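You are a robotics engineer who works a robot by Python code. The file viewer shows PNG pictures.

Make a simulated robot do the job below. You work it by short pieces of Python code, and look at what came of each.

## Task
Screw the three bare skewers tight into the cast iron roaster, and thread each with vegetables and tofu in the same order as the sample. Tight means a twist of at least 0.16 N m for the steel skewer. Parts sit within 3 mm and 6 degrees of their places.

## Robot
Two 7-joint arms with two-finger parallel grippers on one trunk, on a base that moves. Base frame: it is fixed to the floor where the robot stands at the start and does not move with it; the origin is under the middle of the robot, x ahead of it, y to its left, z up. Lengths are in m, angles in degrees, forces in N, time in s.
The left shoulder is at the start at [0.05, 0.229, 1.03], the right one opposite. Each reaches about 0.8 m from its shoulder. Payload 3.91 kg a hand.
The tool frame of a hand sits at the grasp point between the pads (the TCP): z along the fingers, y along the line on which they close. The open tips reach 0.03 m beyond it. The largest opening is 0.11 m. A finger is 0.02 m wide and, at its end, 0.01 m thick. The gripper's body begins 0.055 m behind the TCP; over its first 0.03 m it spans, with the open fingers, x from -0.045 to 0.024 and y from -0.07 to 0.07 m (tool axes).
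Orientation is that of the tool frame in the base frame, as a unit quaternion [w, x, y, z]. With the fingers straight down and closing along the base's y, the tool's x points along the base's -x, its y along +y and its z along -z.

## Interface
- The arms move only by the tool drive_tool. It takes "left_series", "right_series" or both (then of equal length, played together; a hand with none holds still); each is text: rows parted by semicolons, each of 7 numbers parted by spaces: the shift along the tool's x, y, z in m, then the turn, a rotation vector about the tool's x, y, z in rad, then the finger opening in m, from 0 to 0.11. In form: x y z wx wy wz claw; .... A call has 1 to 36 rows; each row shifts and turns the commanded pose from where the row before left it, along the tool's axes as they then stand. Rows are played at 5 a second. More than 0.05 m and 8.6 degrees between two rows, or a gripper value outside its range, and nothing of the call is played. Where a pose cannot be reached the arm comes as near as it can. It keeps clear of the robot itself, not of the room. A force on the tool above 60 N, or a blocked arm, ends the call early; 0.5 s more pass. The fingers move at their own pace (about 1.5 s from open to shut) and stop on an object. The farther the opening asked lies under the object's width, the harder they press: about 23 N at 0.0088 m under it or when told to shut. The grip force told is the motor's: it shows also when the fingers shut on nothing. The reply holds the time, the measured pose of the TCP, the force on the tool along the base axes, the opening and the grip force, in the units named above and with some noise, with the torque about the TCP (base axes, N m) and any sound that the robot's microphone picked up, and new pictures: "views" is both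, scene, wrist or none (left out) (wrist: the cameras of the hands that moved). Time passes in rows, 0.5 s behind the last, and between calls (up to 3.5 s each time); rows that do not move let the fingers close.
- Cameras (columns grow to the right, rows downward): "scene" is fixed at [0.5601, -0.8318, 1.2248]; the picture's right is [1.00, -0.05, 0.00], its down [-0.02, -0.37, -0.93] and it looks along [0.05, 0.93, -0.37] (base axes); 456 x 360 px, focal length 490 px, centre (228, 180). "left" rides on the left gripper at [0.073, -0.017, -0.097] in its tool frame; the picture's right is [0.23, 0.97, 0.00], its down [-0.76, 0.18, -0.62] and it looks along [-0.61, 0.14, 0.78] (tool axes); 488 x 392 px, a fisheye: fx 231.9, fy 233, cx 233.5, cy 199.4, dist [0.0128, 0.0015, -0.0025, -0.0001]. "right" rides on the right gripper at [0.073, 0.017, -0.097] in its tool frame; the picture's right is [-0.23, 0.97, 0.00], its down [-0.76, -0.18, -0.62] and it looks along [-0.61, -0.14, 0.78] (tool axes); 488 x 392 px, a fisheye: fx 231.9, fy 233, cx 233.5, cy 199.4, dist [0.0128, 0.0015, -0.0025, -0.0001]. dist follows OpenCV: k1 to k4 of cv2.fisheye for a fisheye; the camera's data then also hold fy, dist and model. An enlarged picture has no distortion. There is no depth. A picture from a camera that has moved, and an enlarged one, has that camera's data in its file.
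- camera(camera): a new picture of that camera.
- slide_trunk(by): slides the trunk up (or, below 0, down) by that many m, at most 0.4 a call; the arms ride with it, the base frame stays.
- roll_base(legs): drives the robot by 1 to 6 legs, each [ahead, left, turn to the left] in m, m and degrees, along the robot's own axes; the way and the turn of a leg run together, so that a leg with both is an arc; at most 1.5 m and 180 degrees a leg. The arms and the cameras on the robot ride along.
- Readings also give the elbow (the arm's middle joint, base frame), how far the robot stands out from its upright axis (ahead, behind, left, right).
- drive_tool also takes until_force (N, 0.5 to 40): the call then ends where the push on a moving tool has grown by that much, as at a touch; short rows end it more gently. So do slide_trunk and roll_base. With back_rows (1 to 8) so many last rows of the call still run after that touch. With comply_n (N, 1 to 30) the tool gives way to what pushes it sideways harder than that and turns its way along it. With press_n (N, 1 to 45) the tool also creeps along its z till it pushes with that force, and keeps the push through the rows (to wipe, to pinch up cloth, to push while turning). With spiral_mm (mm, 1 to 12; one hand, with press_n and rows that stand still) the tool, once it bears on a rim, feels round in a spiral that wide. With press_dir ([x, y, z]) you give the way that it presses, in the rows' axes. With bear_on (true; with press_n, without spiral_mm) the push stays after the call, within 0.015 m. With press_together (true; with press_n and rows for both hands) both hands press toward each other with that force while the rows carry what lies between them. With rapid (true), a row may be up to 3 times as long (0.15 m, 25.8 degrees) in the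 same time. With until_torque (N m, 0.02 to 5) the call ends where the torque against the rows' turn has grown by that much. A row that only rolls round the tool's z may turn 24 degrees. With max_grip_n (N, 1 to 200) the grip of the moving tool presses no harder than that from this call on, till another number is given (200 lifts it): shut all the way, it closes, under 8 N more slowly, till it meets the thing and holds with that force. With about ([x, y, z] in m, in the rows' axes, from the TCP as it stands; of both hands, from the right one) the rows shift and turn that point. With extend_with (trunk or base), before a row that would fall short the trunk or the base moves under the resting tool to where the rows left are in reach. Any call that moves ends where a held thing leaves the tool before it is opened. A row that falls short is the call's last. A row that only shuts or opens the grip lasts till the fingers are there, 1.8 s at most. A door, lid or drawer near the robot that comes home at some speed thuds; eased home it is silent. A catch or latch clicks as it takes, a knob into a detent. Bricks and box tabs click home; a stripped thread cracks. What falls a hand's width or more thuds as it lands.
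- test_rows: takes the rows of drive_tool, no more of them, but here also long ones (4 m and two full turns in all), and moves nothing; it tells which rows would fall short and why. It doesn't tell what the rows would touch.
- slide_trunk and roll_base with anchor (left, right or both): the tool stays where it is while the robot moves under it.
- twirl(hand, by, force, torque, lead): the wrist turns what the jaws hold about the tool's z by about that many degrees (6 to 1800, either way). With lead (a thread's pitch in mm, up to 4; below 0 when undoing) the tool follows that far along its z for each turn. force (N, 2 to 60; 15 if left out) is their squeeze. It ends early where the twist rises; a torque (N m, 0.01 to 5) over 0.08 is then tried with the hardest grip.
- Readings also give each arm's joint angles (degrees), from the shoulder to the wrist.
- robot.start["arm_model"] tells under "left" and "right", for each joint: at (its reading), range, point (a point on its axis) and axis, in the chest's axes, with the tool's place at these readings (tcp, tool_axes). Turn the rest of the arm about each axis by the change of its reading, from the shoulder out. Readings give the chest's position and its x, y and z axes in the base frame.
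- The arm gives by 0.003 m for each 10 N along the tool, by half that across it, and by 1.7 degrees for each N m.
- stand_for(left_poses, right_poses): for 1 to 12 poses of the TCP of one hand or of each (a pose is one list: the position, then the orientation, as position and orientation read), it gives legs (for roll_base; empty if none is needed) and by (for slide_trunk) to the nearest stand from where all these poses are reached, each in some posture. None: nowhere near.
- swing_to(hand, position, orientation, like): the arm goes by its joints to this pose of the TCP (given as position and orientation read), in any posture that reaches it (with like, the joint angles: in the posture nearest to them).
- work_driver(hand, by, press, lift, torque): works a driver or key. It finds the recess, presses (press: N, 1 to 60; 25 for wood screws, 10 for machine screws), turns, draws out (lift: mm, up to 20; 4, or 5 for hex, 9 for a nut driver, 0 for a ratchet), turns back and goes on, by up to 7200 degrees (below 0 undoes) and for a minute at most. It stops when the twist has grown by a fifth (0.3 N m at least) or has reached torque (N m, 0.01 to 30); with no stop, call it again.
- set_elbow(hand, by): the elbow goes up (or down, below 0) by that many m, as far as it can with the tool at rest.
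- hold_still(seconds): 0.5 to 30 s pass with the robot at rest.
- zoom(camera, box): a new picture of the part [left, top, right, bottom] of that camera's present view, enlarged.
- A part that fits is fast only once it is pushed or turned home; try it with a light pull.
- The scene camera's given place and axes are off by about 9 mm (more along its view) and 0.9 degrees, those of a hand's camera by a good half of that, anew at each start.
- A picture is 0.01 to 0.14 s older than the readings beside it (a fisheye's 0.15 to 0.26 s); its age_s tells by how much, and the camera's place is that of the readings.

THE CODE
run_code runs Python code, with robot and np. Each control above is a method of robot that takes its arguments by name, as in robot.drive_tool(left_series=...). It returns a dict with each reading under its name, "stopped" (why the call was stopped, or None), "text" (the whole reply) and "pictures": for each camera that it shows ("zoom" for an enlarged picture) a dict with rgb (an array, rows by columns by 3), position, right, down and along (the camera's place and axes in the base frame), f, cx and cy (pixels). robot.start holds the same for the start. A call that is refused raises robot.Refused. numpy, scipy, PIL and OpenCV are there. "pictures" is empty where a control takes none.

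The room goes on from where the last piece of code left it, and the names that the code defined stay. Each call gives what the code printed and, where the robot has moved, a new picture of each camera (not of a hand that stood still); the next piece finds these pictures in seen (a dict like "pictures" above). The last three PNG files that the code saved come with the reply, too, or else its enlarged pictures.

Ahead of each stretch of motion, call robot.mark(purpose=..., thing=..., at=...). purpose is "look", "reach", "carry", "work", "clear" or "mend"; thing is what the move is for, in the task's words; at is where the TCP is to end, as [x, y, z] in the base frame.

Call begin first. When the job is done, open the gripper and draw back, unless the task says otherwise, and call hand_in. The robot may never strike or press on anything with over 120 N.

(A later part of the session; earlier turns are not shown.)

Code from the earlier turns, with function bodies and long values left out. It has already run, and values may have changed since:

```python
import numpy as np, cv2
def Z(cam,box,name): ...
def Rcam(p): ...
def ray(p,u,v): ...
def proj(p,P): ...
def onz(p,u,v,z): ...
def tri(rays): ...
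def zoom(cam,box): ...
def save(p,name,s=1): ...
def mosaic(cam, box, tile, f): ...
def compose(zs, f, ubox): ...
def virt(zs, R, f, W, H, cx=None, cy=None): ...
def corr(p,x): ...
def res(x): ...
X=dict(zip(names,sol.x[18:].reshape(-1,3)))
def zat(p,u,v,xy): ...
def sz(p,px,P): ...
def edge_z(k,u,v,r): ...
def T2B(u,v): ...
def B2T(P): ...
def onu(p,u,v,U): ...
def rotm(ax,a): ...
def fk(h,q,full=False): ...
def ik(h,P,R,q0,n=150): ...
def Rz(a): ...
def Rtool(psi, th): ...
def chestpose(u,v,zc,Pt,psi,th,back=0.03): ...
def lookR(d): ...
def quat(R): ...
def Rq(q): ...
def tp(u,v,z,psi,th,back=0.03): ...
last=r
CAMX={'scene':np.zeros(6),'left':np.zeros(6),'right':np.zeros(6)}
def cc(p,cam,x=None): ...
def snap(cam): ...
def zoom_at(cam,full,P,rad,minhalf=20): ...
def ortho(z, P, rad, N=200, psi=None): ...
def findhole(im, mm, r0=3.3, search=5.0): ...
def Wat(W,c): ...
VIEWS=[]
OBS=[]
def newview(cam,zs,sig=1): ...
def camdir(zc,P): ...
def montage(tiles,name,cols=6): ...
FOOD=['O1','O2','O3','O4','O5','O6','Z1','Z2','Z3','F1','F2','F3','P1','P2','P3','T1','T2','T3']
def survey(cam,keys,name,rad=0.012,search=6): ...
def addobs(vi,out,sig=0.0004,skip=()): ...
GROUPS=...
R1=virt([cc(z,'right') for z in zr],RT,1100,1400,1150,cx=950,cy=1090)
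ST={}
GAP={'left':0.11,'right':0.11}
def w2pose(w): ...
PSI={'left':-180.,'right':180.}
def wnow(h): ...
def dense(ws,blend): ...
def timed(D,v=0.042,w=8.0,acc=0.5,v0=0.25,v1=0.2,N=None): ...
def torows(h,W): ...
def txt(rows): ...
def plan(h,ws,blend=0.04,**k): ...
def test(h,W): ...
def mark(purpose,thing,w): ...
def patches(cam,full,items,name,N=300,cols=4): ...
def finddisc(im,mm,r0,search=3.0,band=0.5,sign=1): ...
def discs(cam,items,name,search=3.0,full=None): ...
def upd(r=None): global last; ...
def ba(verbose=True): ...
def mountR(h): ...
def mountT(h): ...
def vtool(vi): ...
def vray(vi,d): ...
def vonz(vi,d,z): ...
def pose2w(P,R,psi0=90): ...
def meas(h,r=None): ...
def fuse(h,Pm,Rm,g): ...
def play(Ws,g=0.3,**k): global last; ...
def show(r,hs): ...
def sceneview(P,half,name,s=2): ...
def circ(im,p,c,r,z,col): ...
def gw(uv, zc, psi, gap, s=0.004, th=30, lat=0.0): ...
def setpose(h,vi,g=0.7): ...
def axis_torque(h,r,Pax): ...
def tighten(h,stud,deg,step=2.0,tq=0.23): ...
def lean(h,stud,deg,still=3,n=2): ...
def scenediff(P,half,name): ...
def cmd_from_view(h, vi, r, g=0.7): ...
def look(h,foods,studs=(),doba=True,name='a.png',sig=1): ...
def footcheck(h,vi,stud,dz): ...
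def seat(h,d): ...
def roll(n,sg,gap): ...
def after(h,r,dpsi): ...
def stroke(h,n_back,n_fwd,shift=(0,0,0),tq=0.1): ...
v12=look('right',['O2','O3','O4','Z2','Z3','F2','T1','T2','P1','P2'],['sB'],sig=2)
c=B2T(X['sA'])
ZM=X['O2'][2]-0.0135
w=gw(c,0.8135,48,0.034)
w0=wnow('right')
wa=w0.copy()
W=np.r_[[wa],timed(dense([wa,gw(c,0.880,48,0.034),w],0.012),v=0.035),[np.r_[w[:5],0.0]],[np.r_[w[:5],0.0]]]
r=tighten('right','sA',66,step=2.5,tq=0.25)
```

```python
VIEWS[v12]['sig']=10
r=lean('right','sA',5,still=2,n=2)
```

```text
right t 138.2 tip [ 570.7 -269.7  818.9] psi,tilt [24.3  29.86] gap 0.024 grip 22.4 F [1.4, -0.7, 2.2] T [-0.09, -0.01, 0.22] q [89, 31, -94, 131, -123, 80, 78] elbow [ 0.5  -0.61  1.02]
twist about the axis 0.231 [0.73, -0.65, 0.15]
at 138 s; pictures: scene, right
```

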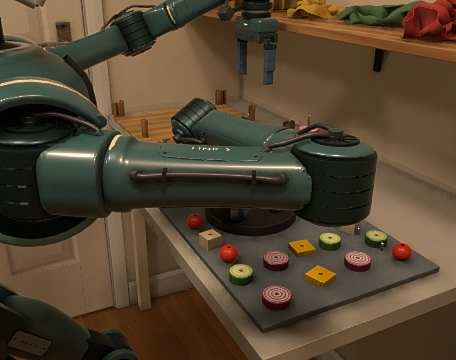

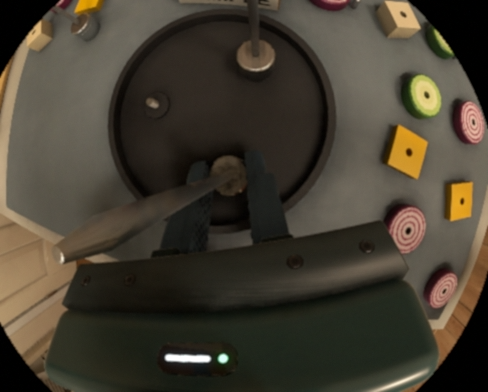

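```python
v13=look('right',['O1','O2','O3','O4','Z2','Z3','F2','P1','P2','P3'],['sB'])
v14=look('left',['O4','O5','O6','F3','P3','Z2','Z3','F2','P2'],['sB','K3b','K3t'],name='c.png')
ZM=X['O2'][2]-0.0135
def boxpts(x,y,z,d):
    ax=[np.linspace(a,b,max(2,int(np.ceil((b-a)/d))+1)) for a,b in (x,y,z)]; G=np.stack(np.meshgrid(*ax,indexing='ij'),-1)
    m=np.zeros(G.shape[:3],bool); m[[0,-1]]=True; m[:,[0,-1]]=True; m[:,:,[0,-1]]=True; return G[m]
def cylpts(r,z,d):
    an=np.arange(0,2*np.pi,d/r); return np.array([[r*np.cos(a),r*np.sin(a),zz] for a in an for zz in np.arange(z[0],z[1]+1e-9,d)])
FING=np.r_[boxpts((-.01,.01),(0,.011),(.002,.03),.003),boxpts((-.01,.01),(0,.02),(-.04,.002),.004),boxpts((-.014,.014),(0,.03),(-.055,-.04),.005)]
BODY=np.r_[boxpts((-.024,.024),(-.07,.07),(-.11,-.055),.005),boxpts((-.045,-.024),(-.05,.05),(-.10,-.062),.006),cylpts(.036,(-.14,-.11),.007),cylpts(.052,(-.24,-.14),.01)]
CAMP=np.r_[np.array([[a+(c-a)*t,y,b+(d-b)*t] for (a,b),(c,d) in [((.0665,-.109),(.085,-.094)),((.085,-.094),(.101,-.11)),((.101,-.11),(.08,-.126)),((.066,-.109),(.034,-.12))] for t in np.linspace(0,1,7) for y in np.linspace(-.02,.02,9)])]
SIZE={'O':(0.021,0.0135),'Z':(0.019,0.0155),'F':(0.013,0.0213),'P':(0.0162,0.0093),'T':(0.015,0.0255)}
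YAW={'F1':10,'F2':26.6,'F3':31,'P1':19.5,'P2':-5,'P3':1.5}
WORLD={}
def cyl(c,r,z0,z1): return ('c',np.array(c[:2]),r,z0,z1)
def box(c,hx,hy,yaw,z0,z1): return ('b',np.array(c[:2]),(hx,hy,yaw),z0,z1)
for k in FOOD:
    c=B2T(X[k]); r,hh=SIZE[k[0]]; WORLD[k]=box(c,r,r,YAW[k],ZM,c[2]) if k in YAW else cyl(c,r,ZM,c[2])
ZF=ZM+0.0325; ZT=ZF+0.1275
for s in 'AC': WORLD['rod'+s]=cyl(B2T(X['s'+s]),0.0025,ZM,ZT); WORLD['foot'+s]=cyl(B2T(X['s'+s]),0.012,ZM,ZF)
WORLD['K3']=cyl(B2T(X['K3t']),0.0025,ZM,X['K3t'][2])
R1p=dict(R1)
for i,uv in enumerate([(672,231),(856,230),(1037,227)]):
    # foot of each pin in the earlier top-down mosaic, referred to its neighbour's hole
    nb,nuv=[('O4',(582,183)),('F2',(788,186)),('Z3',(973,170))][i]
    z0=0.790; zt={'O4':0.8035,'F2':0.8112,'Z3':0.8055}[nb]; dlt=B2T(onz(R1,*uv,z0))[:2]-B2T(onz(R1,*nuv,zt))[:2]
    WORLD['pin%d'%i]=cyl(B2T(X[nb])[:2]+dlt,0.0028,ZM,ZM+0.013); print('pin',nb,dlt.round(4))
WORLD['sample']=cyl((0.7425,-0.231),0.024,ZM,0.948); WORLD['srod']=cyl((0.7425,-0.231),0.004,ZM,0.973); WORLD['block']=box((0.745,-0.231),0.031,0.045,0,ZM,0.822)
WORLD['rim']=('r',B2T((X['sA']+X['sB']+X['sC'])/3)[:2],(0.078,0.087),ZM,ZM+0.0165); WORLD['shelf']=box((1.02,-0.2),0.2,1.0,0,1.093,1.3)
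def sdf(o,Q):
    d=Q[:,:2]-o[1]
    if o[0]=='c': h=np.hypot(*d.T)-o[2]
    elif o[0]=='r': rr=np.hypot(*d.T); h=np.maximum(o[2][0]-rr,rr-o[2][1])
    else:
        e=np.abs(d@Rz(o[2][2])[:2,:2])-np.array(o[2][:2]); h=np.linalg.norm(np.maximum(e,0),axis=1)+np.minimum(e.max(1),0)
    v=np.maximum(o[3]-Q[:,2],Q[:,2]-o[4]); return np.hypot(np.maximum(h,0),np.maximum(v,0))+np.minimum(np.maximum(h,v),0)
def handpts(h,w,held=None):
    g=w[5] if held is None else 2*SIZE[held[0]][0]
    Q=np.r_[FING+[0,g/2,0],(FING+[0,g/2,0])*[1,-1,1],BODY,CAMP+[0,0.017 if h=='right' else -0.017,0]]
    R=Rtool(w[3],w[4]); return (Q-[0,0,0.03])@R.T+np.array(w[:3])
def clearance(h,Ws,ignore=(),held=None,top=3):
    best={}
    for i,w in enumerate(np.atleast_2d(Ws)):
        Q=handpts(h,w,held)
        for k,o in WORLD.items():
            if k in ignore or (k!='shelf' and np.hypot(*(o[1]-w[:2]))>0.25): continue
            d=sdf(o,Q).min()
            if d<best.get(k,(9,))[0]: best[k]=(d,i)
    return [(k,round(v[0]*1000,1),v[1]) for k,v in sorted(best.items(),key=lambda t:t[1][0])[:top]]
def pickpose(k,psi,extra=0.012,s=None,zc=None):
    r,hh=SIZE[k[0]]; zc={'O':0.003,'Z':0.004,'F':0.006,'P':0.002,'T':0.005}[k[0]] if zc is None else zc
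    return gw(B2T(X[k]),ZM+zc,psi,2*r+extra,s=0.004 if s is None else s)
for k in FOOD:
    h='left' if k in('O5','O6','F3','P3') else 'right'
    ps=[YAW[k]+90*i for i in ((0,1) if h=='right' else (-1,-2))] if k in YAW else ([-20,10,40,60,80,100] if h=='right' else [-60,-80,-100])
    print(k,[(p,)+clearance(h,pickpose(k,p),ignore=(k,'K3'),top=1)[0][:2] for p in ps])
```

```text
right pose spread mm [0. 0. 0.] [0. 0. 0.]
cost 53.2 n 201 bad []
left [ 0.5  1.6 -3.8 -2.3 -0.5 13.1] +- [1.  1.  1.3 2.3 2.2 2.1]
right [ 2.9  0.6 -4.8  6.7  1.7 -1.6] +- [0.2 0.5 0.9 0.6 0.9 1.4]
last views [[0.0, 0.8, -0.0, 0.1, -0.1, 1.2], [2.3, 0.9, 0.2, 0.1, -10.1, 12.0], [0.7, -1.4, 0.0, 0.0, 0.0, 0.4]]
used ['O2', 'O3', 'Z2', 'Z3', 'F2', 'P1', 'P2', 'sB']
seen pose [ 572.08 -269.6   818.62   24.28   29.86    0.01]
left pose spread mm [0. 0. 0.] [0. 0. 0.]
cost 55.5 n 211 bad []
left [ 0.2  1.2 -4.  -3.2 -0.  13.3] +- [0.7 0.8 1.  1.5 1.6 1.6]
right [ 2.9  0.6 -4.8  6.7  1.7 -1.7] +- [0.2 0.5 0.9 0.6 0.9 1.3]
last views [[2.3, 0.9, 0.2, 0.1, -10.1, 12.0], [0.7, -1.4, 0.0, 0.0, 0.0, 0.4], [-0.1, -0.1, 0.1, -0.1, -0.2, 0.4]]
used ['O4', 'O5', 'O6', 'F3', 'P3', 'Z2', 'F2', 'P2', 'K3b', 'K3t']
seen pose [ 732.09  -28.16 1002.46 -180.07   -0.09    0.09]
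pin O4 [-0.0047 -0.0251]
pin F2 [ 0.0029 -0.0193]
pin Z3 [-0.0058 -0.0214]
O1 [(-20, 'Z1', np.float64(15.0)), (10, 'Z1', np.float64(15.1)), (40, 'Z1', np.float64(14.7)), (60, 'Z1', np.float64(21.8)), (80, 'Z1', np.float64(34.0)), (100, 'P1', np.float64(34.6))]
O2 [(-20, 'P2', np.float64(20.5)), (10, 'P1', np.float64(18.0)), (40, 'T2', np.float64(11.0)), (60, 'P2', np.float64(11.4)), (80, 'P2', np.float64(4.6)), (100, 'P2', np.float64(5.2))]
O3 [(-20, 'Z2', np.float64(9.8)), (10, 'Z2', np.float64(10.7)), (40, 'Z2', np.float64(13.3)), (60, 'P1', np.float64(22.5)), (80, 'T3', np.float64(18.1)), (100, 'T3', np.float64(12.9))]
O4 [(-20, 'sample', np.float64(-17.1)), (10, 'block', np.float64(-1.2)), (40, 'block', np.float64(1.0)), (60, 'block', np.float64(8.1)), (80, 'block', np.float64(19.0)), (100, 'pin0', np.float64(19.2))]
O5 [(-60, 'block', np.float64(9.9)), (-80, 'block', np.float64(20.7)), (-100, 'block', np.float64(22.3))]
O6 [(-60, 'F3', np.float64(5.8)), (-80, 'F3', np.float64(-1.1)), (-100, 'F3', np.float64(-0.1))]
Z1 [(-20, 'T2', np.float64(2.0)), (10, 'T2', np.float64(1.5)), (40, 'T2', np.float64(11.2)), (60, 'O2', np.float64(14.9)), (80, 'O2', np.float64(10.4)), (100, 'O2', np.float64(12.7))]
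Z2 [(-20, 'O3', np.float64(8.9)), (10, 'O3', np.float64(10.7)), (40, 'P2', np.float64(5.7)), (60, 'P2', np.float64(0.9)), (80, 'P2', np.float64(-0.0)), (100, 'P2', np.float64(0.4))]
Z3 [(-20, 'pin2', np.float64(0.1)), (10, 'pin1', np.float64(-0.1)), (40, 'pin1', np.float64(3.2)), (60, 'F2', np.float64(13.4)), (80, 'pin2', np.float64(22.8)), (100, 'pin2', np.float64(15.5))]
F1 [(10, 'T2', np.float64(9.7)), (100, 'rim', np.float64(20.2))]
F2 [(26.6, 'pin1', np.float64(-2.0)), (116.6, 'pin1', np.float64(13.3))]
F3 [(-59, 'O6', np.float64(5.2)), (-149, 'O6', np.float64(12.9))]
P1 [(19.5, 'O2', np.float64(16.4)), (109.5, 'O3', np.float64(16.7))]
P2 [(-5, 'O2', np.float64(23.8)), (85, 'Z2', np.float64(0.4))]
P3 [(-88.5, 'O6', np.float64(28.3)), (-178.5, 'O6', np.float64(10.7))]
T1 [(-20, 'rim', np.float64(8.8)), (10, 'F1', np.float64(14.8)), (40, 'rim', np.float64(2.9)), (60, 'rim', np.float64(-1.5)), (80, 'rim', np.float64(-2.8)), (100, 'rim', np.float64(-1.8))]
T2 [(-20, 'Z1', np.float64(2.0)), (10, 'Z1', np.float64(2.1)), (40, 'Z1', np.float64(9.6)), (60, 'F1', np.float64(14.6)), (80, 'O2', np.float64(18.6)), (100, 'Z1', np.float64(20.6))]
T3 [(-20, 'Z3', np.float64(4.7)), (10, 'pin2', np.float64(1.7)), (40, 'pin2', np.float64(2.1)), (60, 'pin2', np.float64(10.8)), (80, 'pin2', np.float64(18.7)), (100, 'O3', np.float64(22.4))]
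at 138 s; pictures: a.png, c.png, b.png
```

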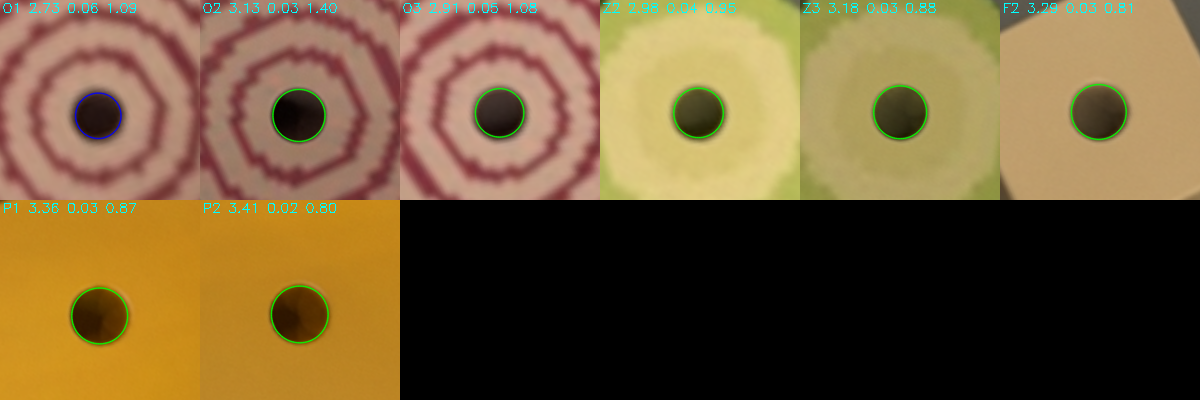

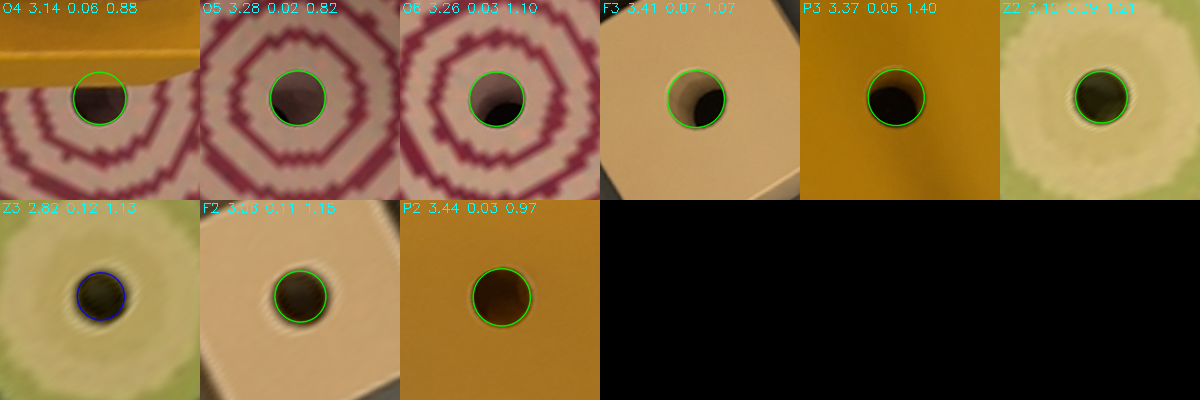

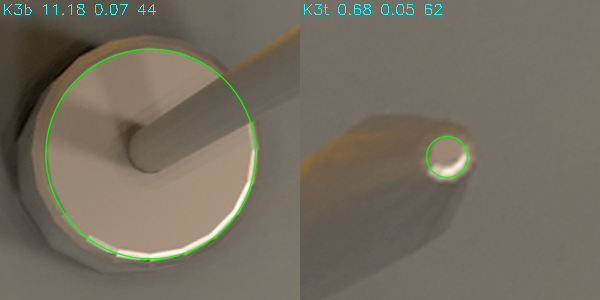

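```python
setpose('right',v13,0.8); ST['right']['R']=Rz(-0.6)@ST['right']['R']; GAP['right']=0.024
PSI['left']=-180; ST['left']=dict(zip('PR',vtool(v14)))
w0=wnow('right'); wa=w0.copy(); wa[5]=0.036; wb=wa.copy(); wb[2]=0.865
a=np.radians(w0[3]); wc=wb.copy(); wc[:2]-=0.045*np.array([np.cos(a),np.sin(a)]); wc[2]=0.885
wp=pickpose('O2',55); wp[2]=0.865; wm=np.r_[0.535,-0.36,0.885,40,30,0.05]
WR=np.r_[[wa],timed(dense([wa,wb,wc,wm,wp],0.02),v=0.035)]
print(len(WR),clearance('right',WR[2:],top=4))
k=B2T(X['K3t']); we=np.array([k[0],k[1],0.878,-97,0,0.018])
WL=np.r_[plan('left',[[k[0],k[1],0.97,-97,0,0.03],we],blend=0.025,w=8.4),[we],[we]]
print(len(WL),clearance('left',WL,top=4)); test('left',WL); test('right',WR)
mark('reach','bare skewer',we); r=play({'right':WR,'left':WL})
```

```text
10 [('rodA', np.float64(15.5), 0), ('footA', np.float64(32.5), 0), ('T2', np.float64(46.4), 6), ('rim', np.float64(49.1), 0)]
16 [('K3', np.float64(6.6), 13), ('shelf', np.float64(38.5), 0), ('srod', np.float64(63.1), 13), ('sample', np.float64(65.6), 13)]
every row is in reach
every row is in reach
  err mm [-1.   0.  -2.4] deg [ 0.2   0.24 -0.18]
  err mm [-1.1 -2.3 -1.4] deg [-0.    0.08 -0.13]
right t 142.0 tip [ 562.4 -418.2  864.3] psi,tilt [54.95 30.04] gap 0.0538 grip 0.1 F [0.0, -0.2, -0.5] T [0.0, -0.02, -0.06] q [88, 73, -83, 134, -90, 64, 6] elbow [ 0.33 -0.76  1.03]
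left t 142.0 tip [683.9 -90.5 877.6] psi,tilt [-97.04  -0.01] gap 0.018 grip 0.1 F [0.4, -0.1, 0.2] T [0.03, 0.0, -0.01] q [102, 33, -96, 88, 101, -91, 137] elbow [0.49 0.14 1.09]
at 142 s; pictures: scene, right, left
```

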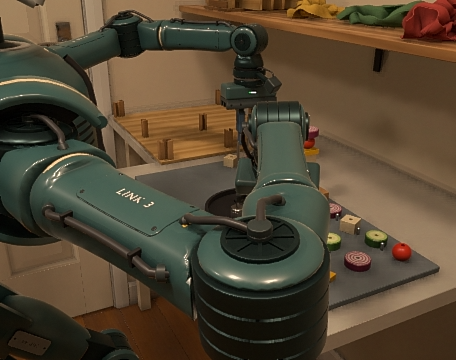

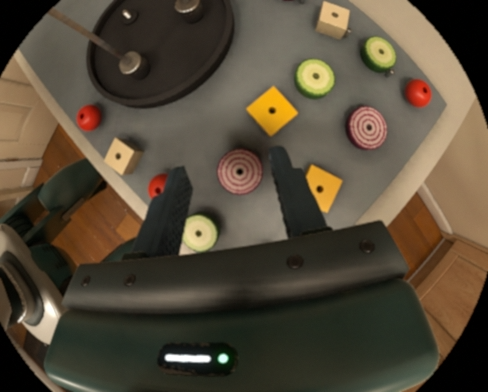

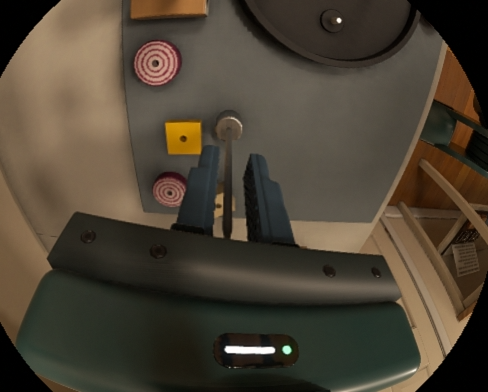

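```python
v15=look('right',['O2','O3','Z1','Z2','Z3','F1','F2','T1','T3','P1','P2'],['sB'])
v16=look('left',['O5','O6','P3'],['sB','K3b'],name='c.png')
P,R=vtool(v16); print('foot in tool',R.T@(X['K3b']-P)*1000,'tip',R.T@(X['K3t']-P)*1000, B2T(X['K3b'])*1000)
```

```text
right pose spread mm [0. 0. 0.] [0. 0. 0.]
cost 59.2 n 223 bad []
left [ 0.3  1.1 -4.  -3.1  0.3 12.8] +- [0.7 0.8 1.  1.5 1.5 1.6]
right [ 2.8  0.6 -4.8  6.7  2.1 -2.3] +- [0.2 0.5 0.8 0.6 0.8 1.2]
last views [[0.8, -1.4, 0.1, -0.2, -0.1, 0.4], [-0.1, -0.1, 0.1, -0.1, -0.1, 0.4], [-0.5, 0.2, -0.5, 0.3, 0.1, 0.1]]
used ['O2', 'O3', 'Z1', 'Z2', 'Z3', 'F1', 'F2', 'T1', 'T3', 'P1', 'P2', 'sB']
seen pose [ 562.06 -417.72  862.6    54.82   30.16   -0.26]
left pose spread mm [0. 0. 0.] [0. 0. 0.]
cost 67.9 n 227 bad []
left [ 1.3  2.4 -4.5 -3.5  0.5 14.3] +- [0.6 0.7 0.8 1.3 1.4 1.4]
right [ 2.8  0.6 -5.2  6.8  1.4 -1. ] +- [0.2 0.4 0.8 0.6 0.7 1.1]
last views [[-0.6, -0.3, 0.4, 0.1, -1.0, 0.2], [-0.4, 0.5, -0.4, 0.2, 0.5, 0.3], [0.8, 0.9, -0.3, -1.4, 1.7, 0.2]]
used ['O5', 'O6', 'P3', 'sB']
seen pose [683.67 -90.86 877.03 -97.08  -0.08   0.18]
foot in tool [-1.61333706 -1.13921586 92.51933735] tip [ -1.80062438  -0.75567276 -35.52451882] [684.81608108 -89.28919347 814.51251576]
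at 142 s; pictures: a.png, c.png, b.png
```

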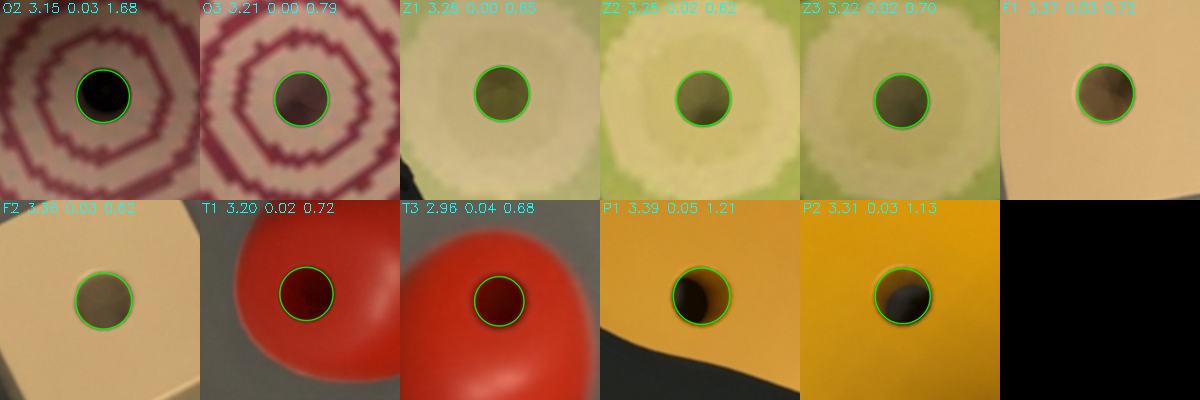

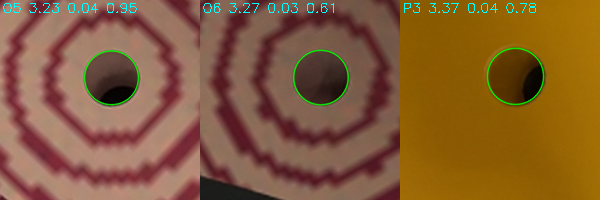

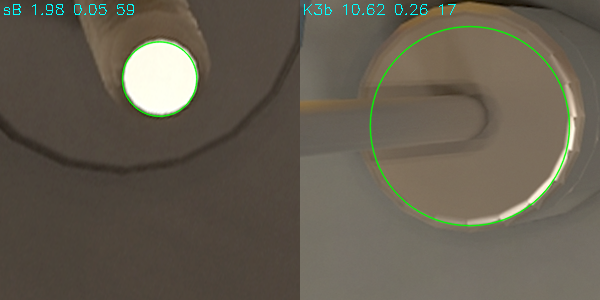

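```python
def vpic(z,vi): v=VIEWS[vi]; return cc(z,v['cam'],CAMX[v['cam']]+v['x'])
def overlay(h,vi,items,name):
    full=snap(h); tiles=[]
    for k,(P,rad,rs) in items.items():
        z=zoom_at(h,full,P,rad); zc=vpic(z,vi); im,W=ortho(zc,P,rad,400); g=np.clip((im/255.)**0.6*255,0,255).astype(np.uint8)
        for r_ in rs:
            for a in np.linspace(0,2*np.pi,24,endpoint=False): cv2.circle(g,(int(round(199.5+r_/rad*200*np.cos(a))),int(round(199.5+r_/rad*200*np.sin(a)))),1,(0,255,0),-1)
        cv2.putText(g,k,(2,14),0,0.5,(0,255,255),1); tiles.append(g)
    montage(tiles,name,3)
overlay('left',v16,{'foot':(X['K3b'],0.016,[0.0025,0.011,0.012]),'tip':(X['K3t'],0.005,[0.0007]),'mid':(X['K3t']-[0,0,0.05],0.008,[0.0025])},'a.png')
save(zoom('left',[180,100,290,250]),'b.png',2)
```

```text
at 142 s; pictures: a.png, b.png
```

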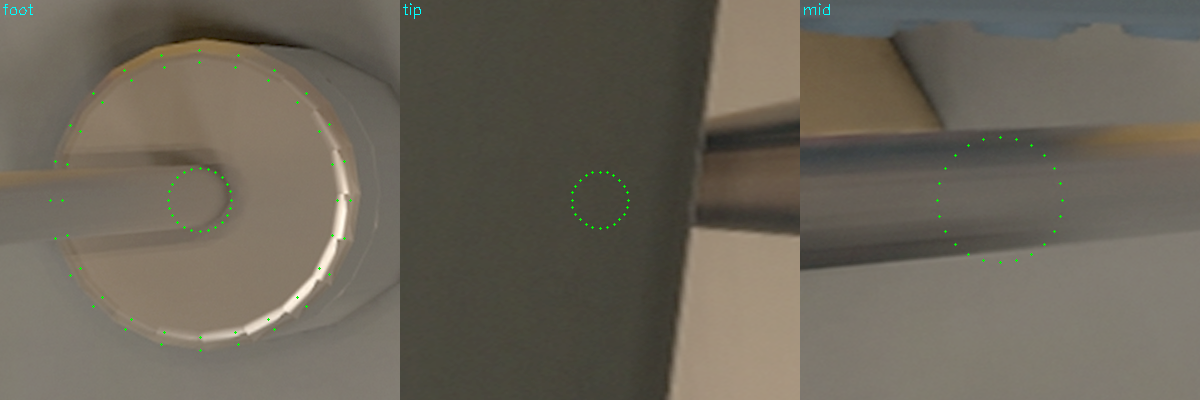

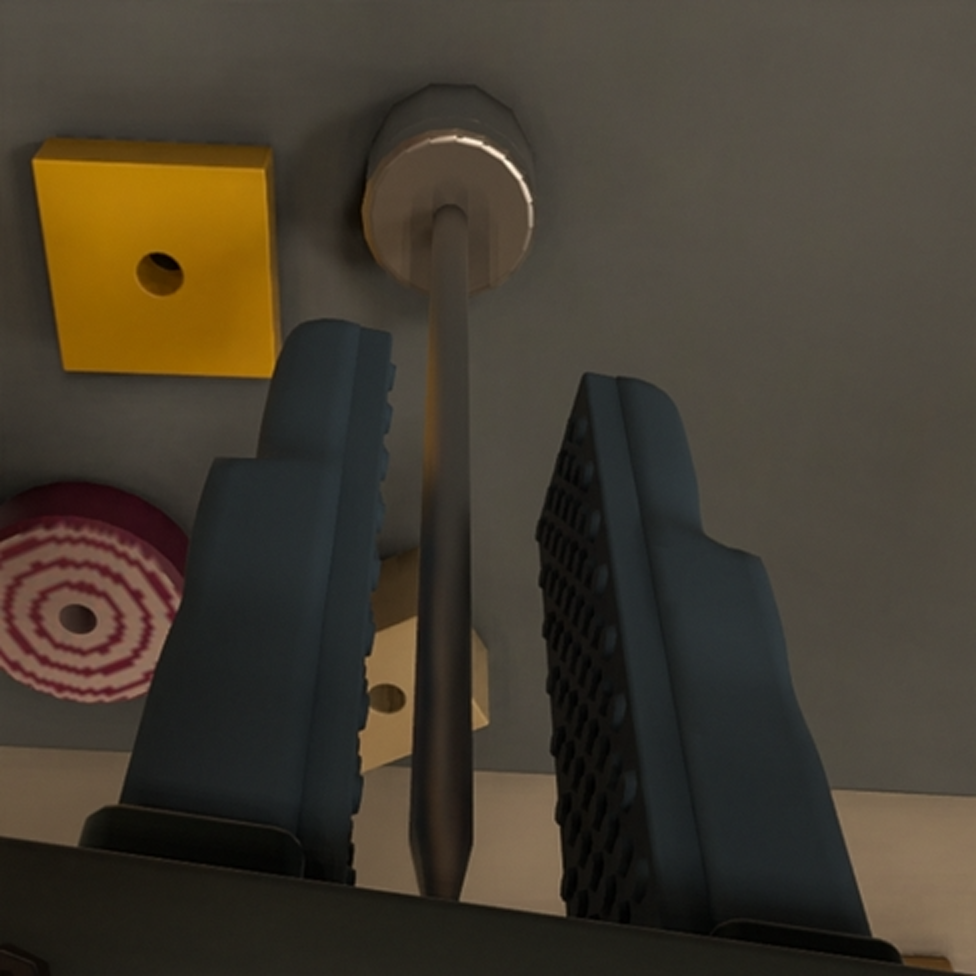

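```python
OBS[:]=[o for o in OBS if not(o[0]==v14 and o[1]=='K3b')]; ba()
setpose('right',v15,0.9); setpose('left',v16,1.0); k=B2T(X['K3b'])+[0.0003,-0.0002,0]; s=B2T(X['sB']); print(k,s,wnow('left'))
w=np.array([k[0],k[1],0.878,-97,0,0.018]); wc=np.r_[w[:5],0.0]; wh=np.array([s[0],s[1],0.9075,-97,0,0.0])
mark('reach','bare skewer',w); r=play({'left':np.array([w,w,wc,wc])},g=0.2)
assert 0.002<r['left_finger_gap']<0.006 and r['left_finger_force']>15
del WORLD['K3']
W=np.r_[plan('left',[[k[0],k[1],0.922,-97,0,0],[s[0],s[1],0.922,-97,0,0],wh],blend=[0.02,0.012],v=0.035),[wh],[wh]]
print(clearance('left',W))
mark('carry','bare skewer',wh); r=play({'left':W},g=0.2)
```

```text
cost 67.6 n 226 bad []
left [ 1.3  2.6 -4.5 -2.9  0.5 14.2] +- [0.6 0.8 0.8 1.5 1.5 1.4]
right [ 2.8  0.6 -5.2  6.8  1.5 -1.1] +- [0.2 0.4 0.8 0.6 0.7 1.1]
last views [[-0.6, -0.3, 0.4, 0.4, -0.9, 0.2], [-0.4, 0.5, -0.4, 0.2, 0.5, 0.3], [0.8, 0.9, -0.3, -1.5, 1.7, 0.1]]
[ 0.68524424 -0.08943354  0.81452605] [ 0.60771498 -0.20035704  0.81667047] [  0.68366224  -0.09090307   0.87704689 -97.07133037  -0.08374844
   0.018     ]
  err mm [ 1.1 -0.5  0.5] deg [-0.04  0.2  -0.21]
left t 143.3 tip [685.4 -89.5 878.1] psi,tilt [-97.04  -0.  ] gap 0.0042 grip 22.8 F [0.3, 0.4, 0.0] T [-0.01, 0.01, 0.0] q [103, 33, -96, 87, 101, -91, 136] elbow [0.49 0.14 1.09]
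[('rodC', np.float64(54.6), 6), ('sample', np.float64(62.2), 6), ('rodA', np.float64(62.6), 6)]
  err mm [-0.4 -1.1  0.9] deg [-0.02  0.22 -0.18]
left t 145.2 tip [ 607.6 -200.6  907.7] psi,tilt [-97.04  -0.01] gap 0.0042 grip 22.4 F [0.2, -0.1, -1.8] T [0.0, 0.03, 0.0] q [107, 22, -93, 97, 106, -91, 158] elbow [0.51 0.08 1.12]
at 145 s; pictures: scene, left
```

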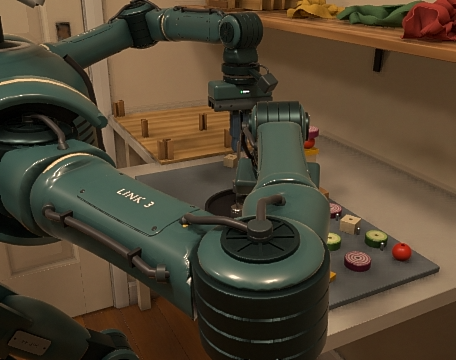

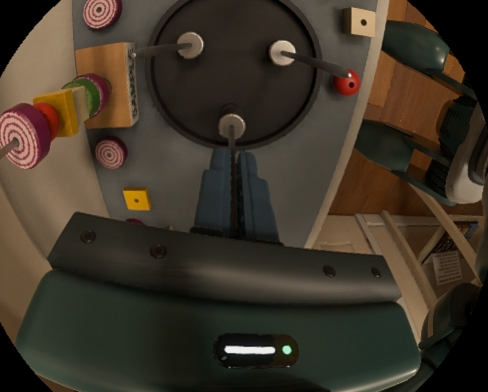

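```python
for s in 'AC': X['%st'%s]=np.r_[X['s'+s][:2],X['sB'][2]+0.137]; X['%sb'%s]=np.r_[X['s'+s][:2],X['sB'][2]+0.009]
GROUPS+= [['At','Bt','Ct'],['Ab','Bb','Cb']]
v17=look('left',['O4','O5','P3','T1','F1'],['At','Ct','Ab','Cb'])
dB=footcheck('left',v17,'sB',0.908-0.815)
for k in ['sA','At','Ab','sC','Ct','Cb']: print(k,(B2T(X[k])*1000).round(1))
```

```text
left pose spread mm [0. 0. 0.] [0. 0. 0.]
cost 70.7 n 234 bad []
left [ 1.6  3.2 -4.4 -2.6  0.3 14.3] +- [0.5 0.7 0.8 1.2 1.3 1.3]
right [ 2.8  0.5 -5.2  6.8  1.4 -0.9] +- [0.2 0.4 0.8 0.6 0.7 1.1]
last views [[-0.3, 0.6, -0.4, 0.2, 0.5, 0.3], [0.4, 0.5, -0.3, -1.2, 1.2, -0.1], [0.4, 0.8, -0.0, -0.6, 0.4, -0.3]]
used ['O4', 'O5', 'P3', 'T1', 'F1', 'At', 'Ct', 'Ab']
seen pose [ 607.77 -201.08  908.86  -97.15   -0.07    0.23]
foot [ 606.46 -201.69  845.86] stud [ 607.81 -200.3   816.54] in tool [ 0.84  0.97 93.  ]
sA [ 567.9 -271.4  816.5]
At [ 567.5 -271.3  953.9]
Ab [ 567.5 -271.4  825.7]
sC [ 649.3 -270.5  816.5]
Ct [ 649.6 -270.5  953.9]
Cb [ 649.2 -270.5  825.7]
at 145 s; pictures: a.png, b.png, c.png
```

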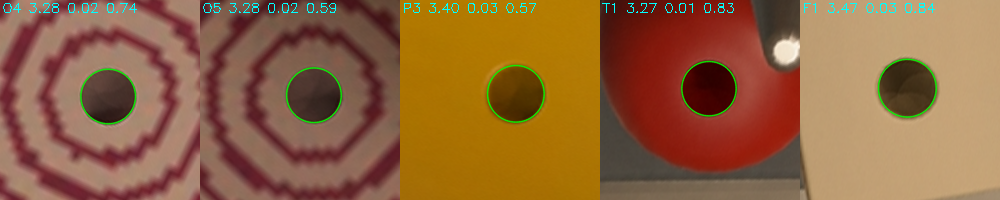

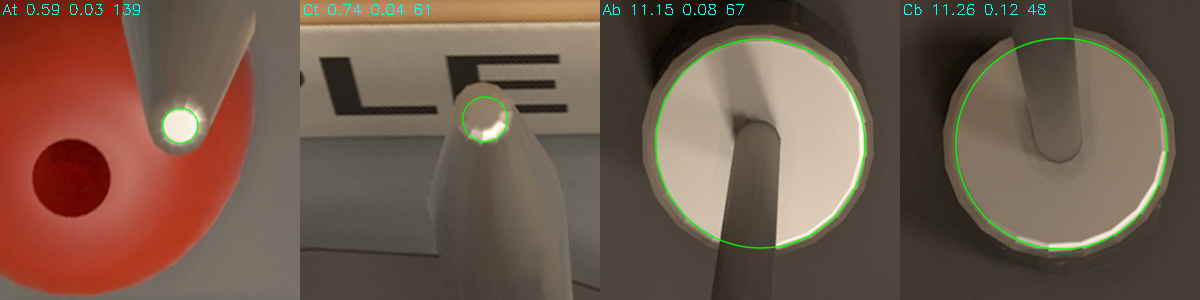

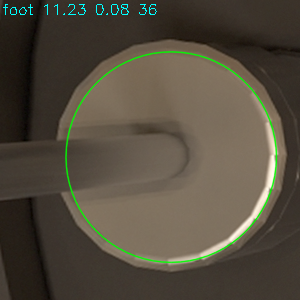

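```python
def sideview(cam,P,half,vi=None,N=500):
    full=snap(cam); z=zoom_at(cam,full,P,half,minhalf=24)
    if z is None: return None
    zc=cc(z,cam) if vi is None else vpic(z,vi)
    d=P-zc['position']; d[2]=0; d/=np.linalg.norm(d); rt=np.cross(d,[0,0,1.]); g=(np.arange(N)-(N-1)/2)*2*half/N; a,b=np.meshgrid(g,g)
    W=P+a[...,None]*rt-b[...,None]*np.array([0,0,1.]); uv=proj(zc,W).astype(np.float32)
    im=cv2.remap(z['rgb'],uv[...,0],uv[...,1],cv2.INTER_CUBIC); im=np.clip((im/255.)**0.6*255,0,255).astype(np.uint8)
    print(cam,'picture right is',B2T(rt).round(2),'mm/px',2*half/N*1000); return im
t=[sideview('scene',X['sB']+[0,0,0.01],0.025),sideview('right',X['sB']+[0,0,0.0],0.025,v15)]
for im in t:
    for x in (-12,-3,0,3,12): im[::6,int(249.5+x*10)]=(0,255,0)
montage(t,'a.png',2)
```

```text
scene picture right is [ 0.89 -0.46  0.  ] mm/px 0.1
right picture right is [ 0.99 -0.13 -0.  ] mm/px 0.1
at 145 s; pictures: a.png
```

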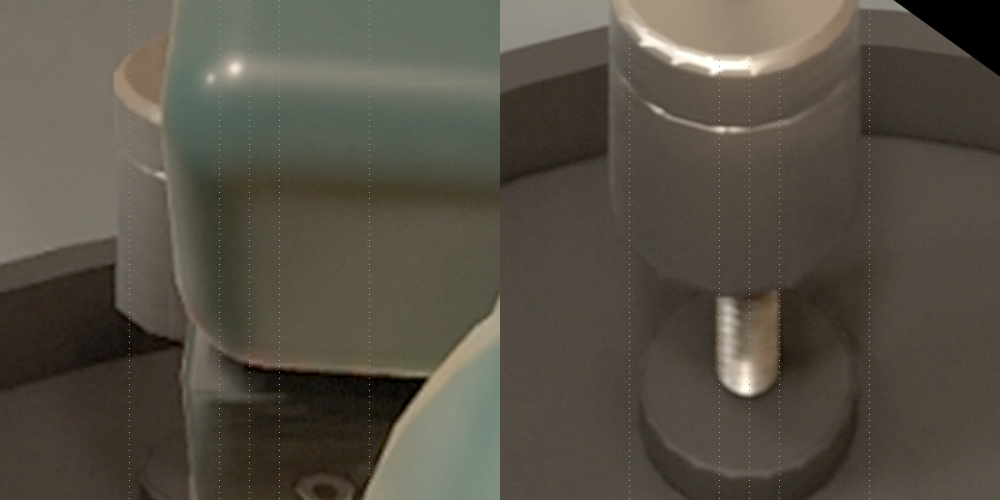

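```python
r,dz=seat('left',np.array([0.0013,0.0012]))
assert r['stopped'] and dz>0.012
mark('work','skewer',wnow('left'))
r=robot.drive_tool(left_series=txt(roll(12,1,0.0)),press_n=3,until_torque=0.12); after('left',r,-282)
im=sideview('right',X['sB']+[0,0,0.0],0.025,v15); im[250,::4]=(0,255,0); save(im,'a.png')
```

```text
err mm [ 0.7  1.1 13.8] deg [-0.01  0.18 -0.04]
left t 146.7 tip [ 609.5 -198.2  902.5] psi,tilt [-97.08  -0.04] gap 0.0042 grip 22.8 F [-0.4, 1.1, 0.6] T [0.02, 0.01, -0.01] q [106, 22, -93, 97, 105, -91, 158] elbow [0.51 0.09 1.12]
  >> stopped in row 5 (left hand): the force on the tool changed by as much as was asked; the commanded pose now lies on the row's line, as far along as the tool got ["stopped in row 5 (left hand): the force on the tool changed by as much as was asked; the commanded pose now lies on the row's line, as far along as the tool got"]
sank mm 5.2
Traceback (most recent call last):
  File "code51", line 3, in <module>
    assert r['stopped'] and dz>0.012
           ^^^^^^^^^^^^^^^^^^^^^^^^^
AssertionError
at 147 s; pictures: scene, left
```

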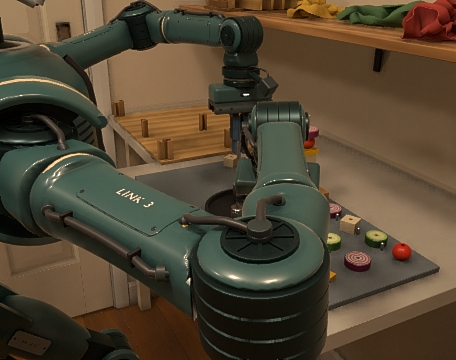

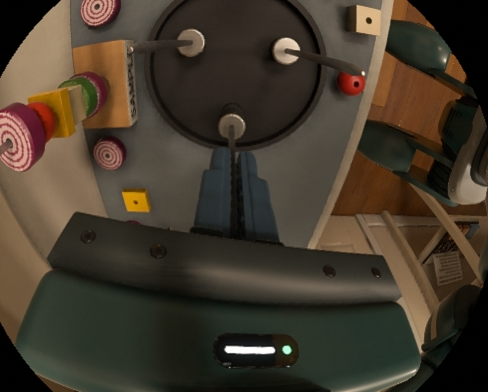

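```python
v18=look('left',['O4','O5','P3','T1','F1'],['At','Ct','Ab'],sig=3)
dB=footcheck('left',v18,'sB',0.908-0.815)
t=[sideview('scene',X['sB']+[0,0,0.01],0.025),sideview('right',X['sB']+[0,0,0.0],0.025,v15)]
for im in t:
    for x in (-12,-3,0,3,12): im[::6,int(249.5+x*10)]=(0,255,0)
montage(t,'a.png',2)
```

```text
left pose spread mm [0. 0. 0.] [0. 0. 0.]
cost 71.6 n 242 bad []
left [ 1.7  3.2 -4.4 -2.4  0.1 14.2] +- [0.4 0.7 0.8 1.2 1.2 1.3]
right [ 2.8  0.6 -5.2  6.8  1.4 -0.9] +- [0.2 0.4 0.8 0.6 0.7 1.1]
last views [[0.4, 0.5, -0.3, -1.2, 1.1, -0.1], [0.5, 0.9, 0.0, -0.4, 0.2, -0.5], [0.5, -0.6, -0.3, -0.3, 0.3, 1.3]]
used ['O4', 'O5', 'P3', 'T1', 'F1', 'At', 'Ct', 'Ab']
seen pose [ 609.43 -198.52  902.14  -97.12   -0.05    0.24]
foot [ 607.99 -199.03  839.14] stud [ 607.8  -200.27  816.56] in tool [ 0.74  1.1  93.  ]
scene picture right is [ 0.89 -0.46  0.  ] mm/px 0.1
right picture right is [ 0.99 -0.13 -0.  ] mm/px 0.1
at 147 s; pictures: b.png, c.png, a.png
```

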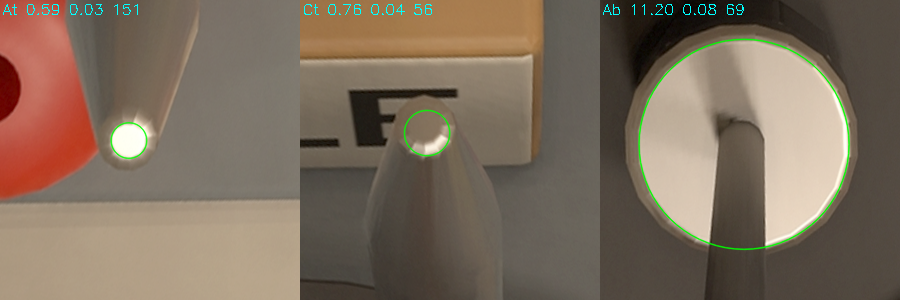

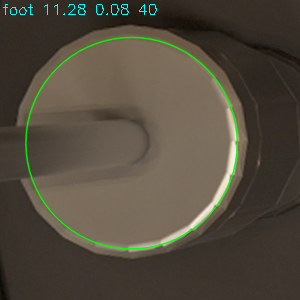

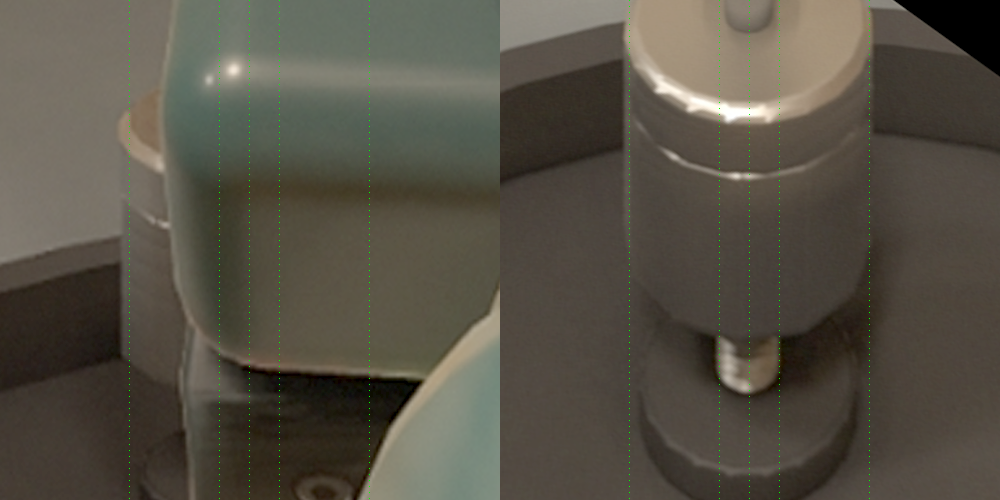

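```python
w0=wnow('left'); d=np.array([-0.0001,-0.0011,0,0,0,0])
W=np.array([w0+d*0.5+[0,0,0.0004,0,0,0],w0+d+[0,0,0.0004,0,0,0]]+[w0+d-[0,0,x,0,0,0] for x in (0.001,0.003,0.005,0.007,0.009,0.011,0.013)])
mark('mend','bare skewer',W[-1]); r=play({'left':W},until_force=4); print('sank',(w0[2]-wnow('left')[2])*1000)
im=sideview('right',X['sB']+[0,0,0.0],0.025,v15); im[250,::4]=(0,255,0); save(im,'a.png')
```

```text
err mm [ 0.1 -0.9 12.8] deg [-0.13 -0.39 -0.08]
left t 148.2 tip [ 609.7 -200.4  902.3] psi,tilt [-97.16   0.19] gap 0.0042 grip 22.6 F [0.5, 0.0, 0.7] T [0.01, -0.01, 0.05] q [106, 22, -93, 97, 105, -91, 158] elbow [0.51 0.08 1.11]
  >> stopped in row 5 (left hand): the force on the tool changed by as much as was asked; the commanded pose now lies on the row's line, as far along as the tool got ["stopped in row 5 (left hand): the force on the tool changed by as much as was asked; the commanded pose now lies on the row's line, as far along as the tool got"]
sank 0.22290518026868433
right picture right is [ 0.99 -0.13 -0.  ] mm/px 0.1
at 148 s; pictures: scene, a.png
```

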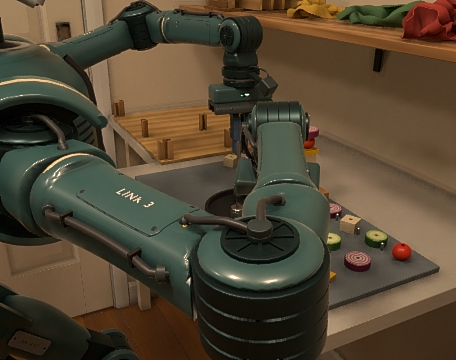

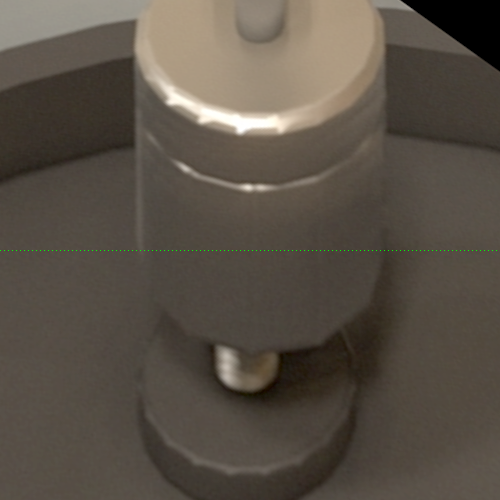

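```python
v19=look('left',['O4','O5','P3','T1','F1'],['At','Ct','Ab'],sig=3)
dB=footcheck('left',v19,'sB',0.908-0.815); print(dB)
print(last['text'])
```

```text
left pose spread mm [0. 0. 0.] [0. 0. 0.]
cost 72.6 n 250 bad []
left [ 1.7  3.2 -4.3 -2.4  0.1 14.2] +- [0.4 0.7 0.8 1.1 1.2 1.3]
right [ 2.8  0.6 -5.2  6.8  1.4 -0.9] +- [0.2 0.4 0.8 0.6 0.7 1.1]
last views [[0.5, 0.9, -0.0, -0.2, 0.2, -0.5], [0.5, -0.6, -0.3, -0.2, 0.3, 1.3], [-0.2, -0.6, 0.8, -2.2, 0.8, 0.4]]
used ['O4', 'O5', 'P3', 'T1', 'F1', 'At', 'Ct', 'Ab']
seen pose [ 609.95 -199.9   902.22  -97.15    0.08   -0.27]
foot [ 609.05 -200.69  839.22] stud [ 607.8  -200.28  816.55] in tool [ 0.81  1.09 93.  ]
[-0.00125042  0.0004134 ]
time_s: 148.2
left_position: [0.6396, 0.0479, 0.9315]
left_orientation: [-0.002, 0.795, -0.607, 0.003]
left_contact_force: [0.5, 0.0, 0.7]
left_wrist_torque: [0.01, -0.01, 0.05]
left_finger_gap: 0.0042
left_finger_force: 22.6
left_joint angles: [105.9, 21.9, -93.2, 97.1, 104.7, -90.6, 157.9]
left_elbow: [0.4423, 0.2738, 1.1091]
right_position: [0.6751, -0.1865, 0.8892]
right_orientation: [-0.163, 0.755, 0.602, 0.202]
right_contact_force: [1.0, -0.2, -0.2]
right_wrist_torque: [0.05, 0.0, -0.01]
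right_finger_gap: 0.0538
right_finger_force: 0.1
right_joint angles: [88.1, 73.2, -83.2, 133.8, -89.9, 64.0, 6.4]
right_elbow: [0.5981, -0.5727, 1.0306]
left joints allow a turn about the tool's z of: [330.0, -10.0]
trunk travel left (down, up): [-0.253, 0.25]
robot x, y, heading: [0.2548, -0.1567, 22.4]
stands out: [0.49, 0.295, 0.382, 0.582]
chest position: [0.2561, -0.1537, 1.0325]
chest axes: [[0.9246, 0.3809, 0.0001], [-0.3809, 0.9246, 0.0], [-0.0001, 0.0, 1.0]]
stopped in row 5 (left hand): the force on the tool changed by as much as was asked; the commanded pose now lies on the row's line, as far along as the tool got
at 148 s; pictures: a.png, b.png, c.png
```

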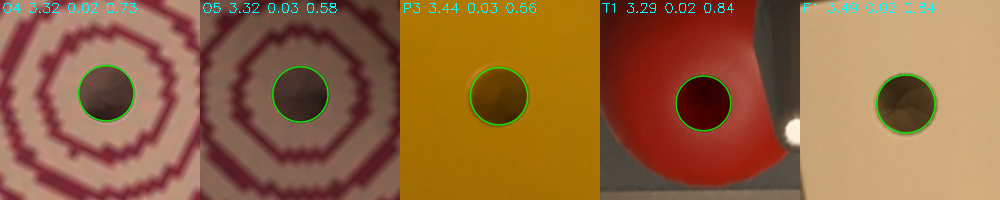

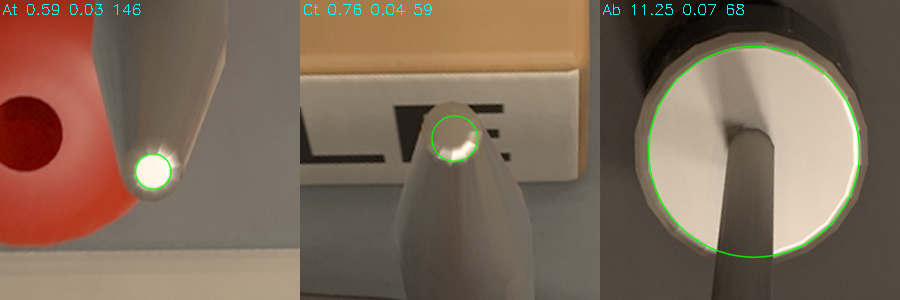

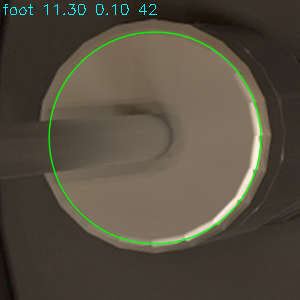

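```python
def shifts(h,ds,gap=None,**k):
    # pure translations (table frame, cumulative offsets), no turn at all
    global last
    R=ST[h]['R']; prev=np.zeros(3); rows=[]; gaps=[GAP[h]]*len(ds) if gap is None else (gap if hasattr(gap,'__len__') else [gap]*len(ds))
    for d,g in zip(ds,gaps):
        d=np.r_[T2B(d[0],d[1]),d[2]]; rows.append(np.r_[R.T@(d-prev),0,0,0,g]); prev=d
    r=robot.drive_tool(**{h+'_series':txt(rows)},**k); last=r; GAP[h]=gaps[-1]; P0=ST[h]['P'].copy(); ST[h]['P']=P0+prev
    Pm,Rm=meas(h,r); print('  moved mm',(B2T(Pm-P0)*1000).round(1),'asked',(B2T(prev)*1000).round(1))
    if r['stopped']: ST[h]['P'][2]=Pm[2]
    fuse(h,Pm,Rm,0.25); show(r,[h]); return r
setpose('left',v19,1.0); z0=wnow('left')[2]
d=np.array([-0.00125,0.0003,0])
mark('mend','bare skewer',wnow('left')-[0,0,0.009,0,0,0])
r=shifts('left',[d*0.5+[0,0,0.0004],d+[0,0,0.0004]]+[d-[0,0,x] for x in (0.001,0.003,0.005,0.007,0.009,0.011,0.013)],until_force=4)
im=sideview('right',X['sB']+[0,0,0.0],0.025,v15); im[250,::4]=(0,255,0); save(im,'a.png')
```

```text
moved mm [-1.1  0.3 -8.1] asked [ -1.2   0.3 -13. ]
left t 150.4 tip [ 608.7 -199.6  894.1] psi,tilt [-97.16   0.08] gap 0.0042 grip 22.9 F [0.1, -1.2, -2.3] T [0.03, 0.11, -0.05] q [105, 22, -94, 98, 104, -90, 158] elbow [0.51 0.09 1.11]
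  >> stopped in row 9 (left hand): the force on the tool changed by as much as was asked; the commanded pose now lies on the row's line, as far along as the tool got ["stopped in row 9 (left hand): the force on the tool changed by as much as was asked; the commanded pose now lies on the row's line, as far along as the tool got"]
right picture right is [ 0.99 -0.13 -0.  ] mm/px 0.1
at 150 s; pictures: scene, left, a.png
```

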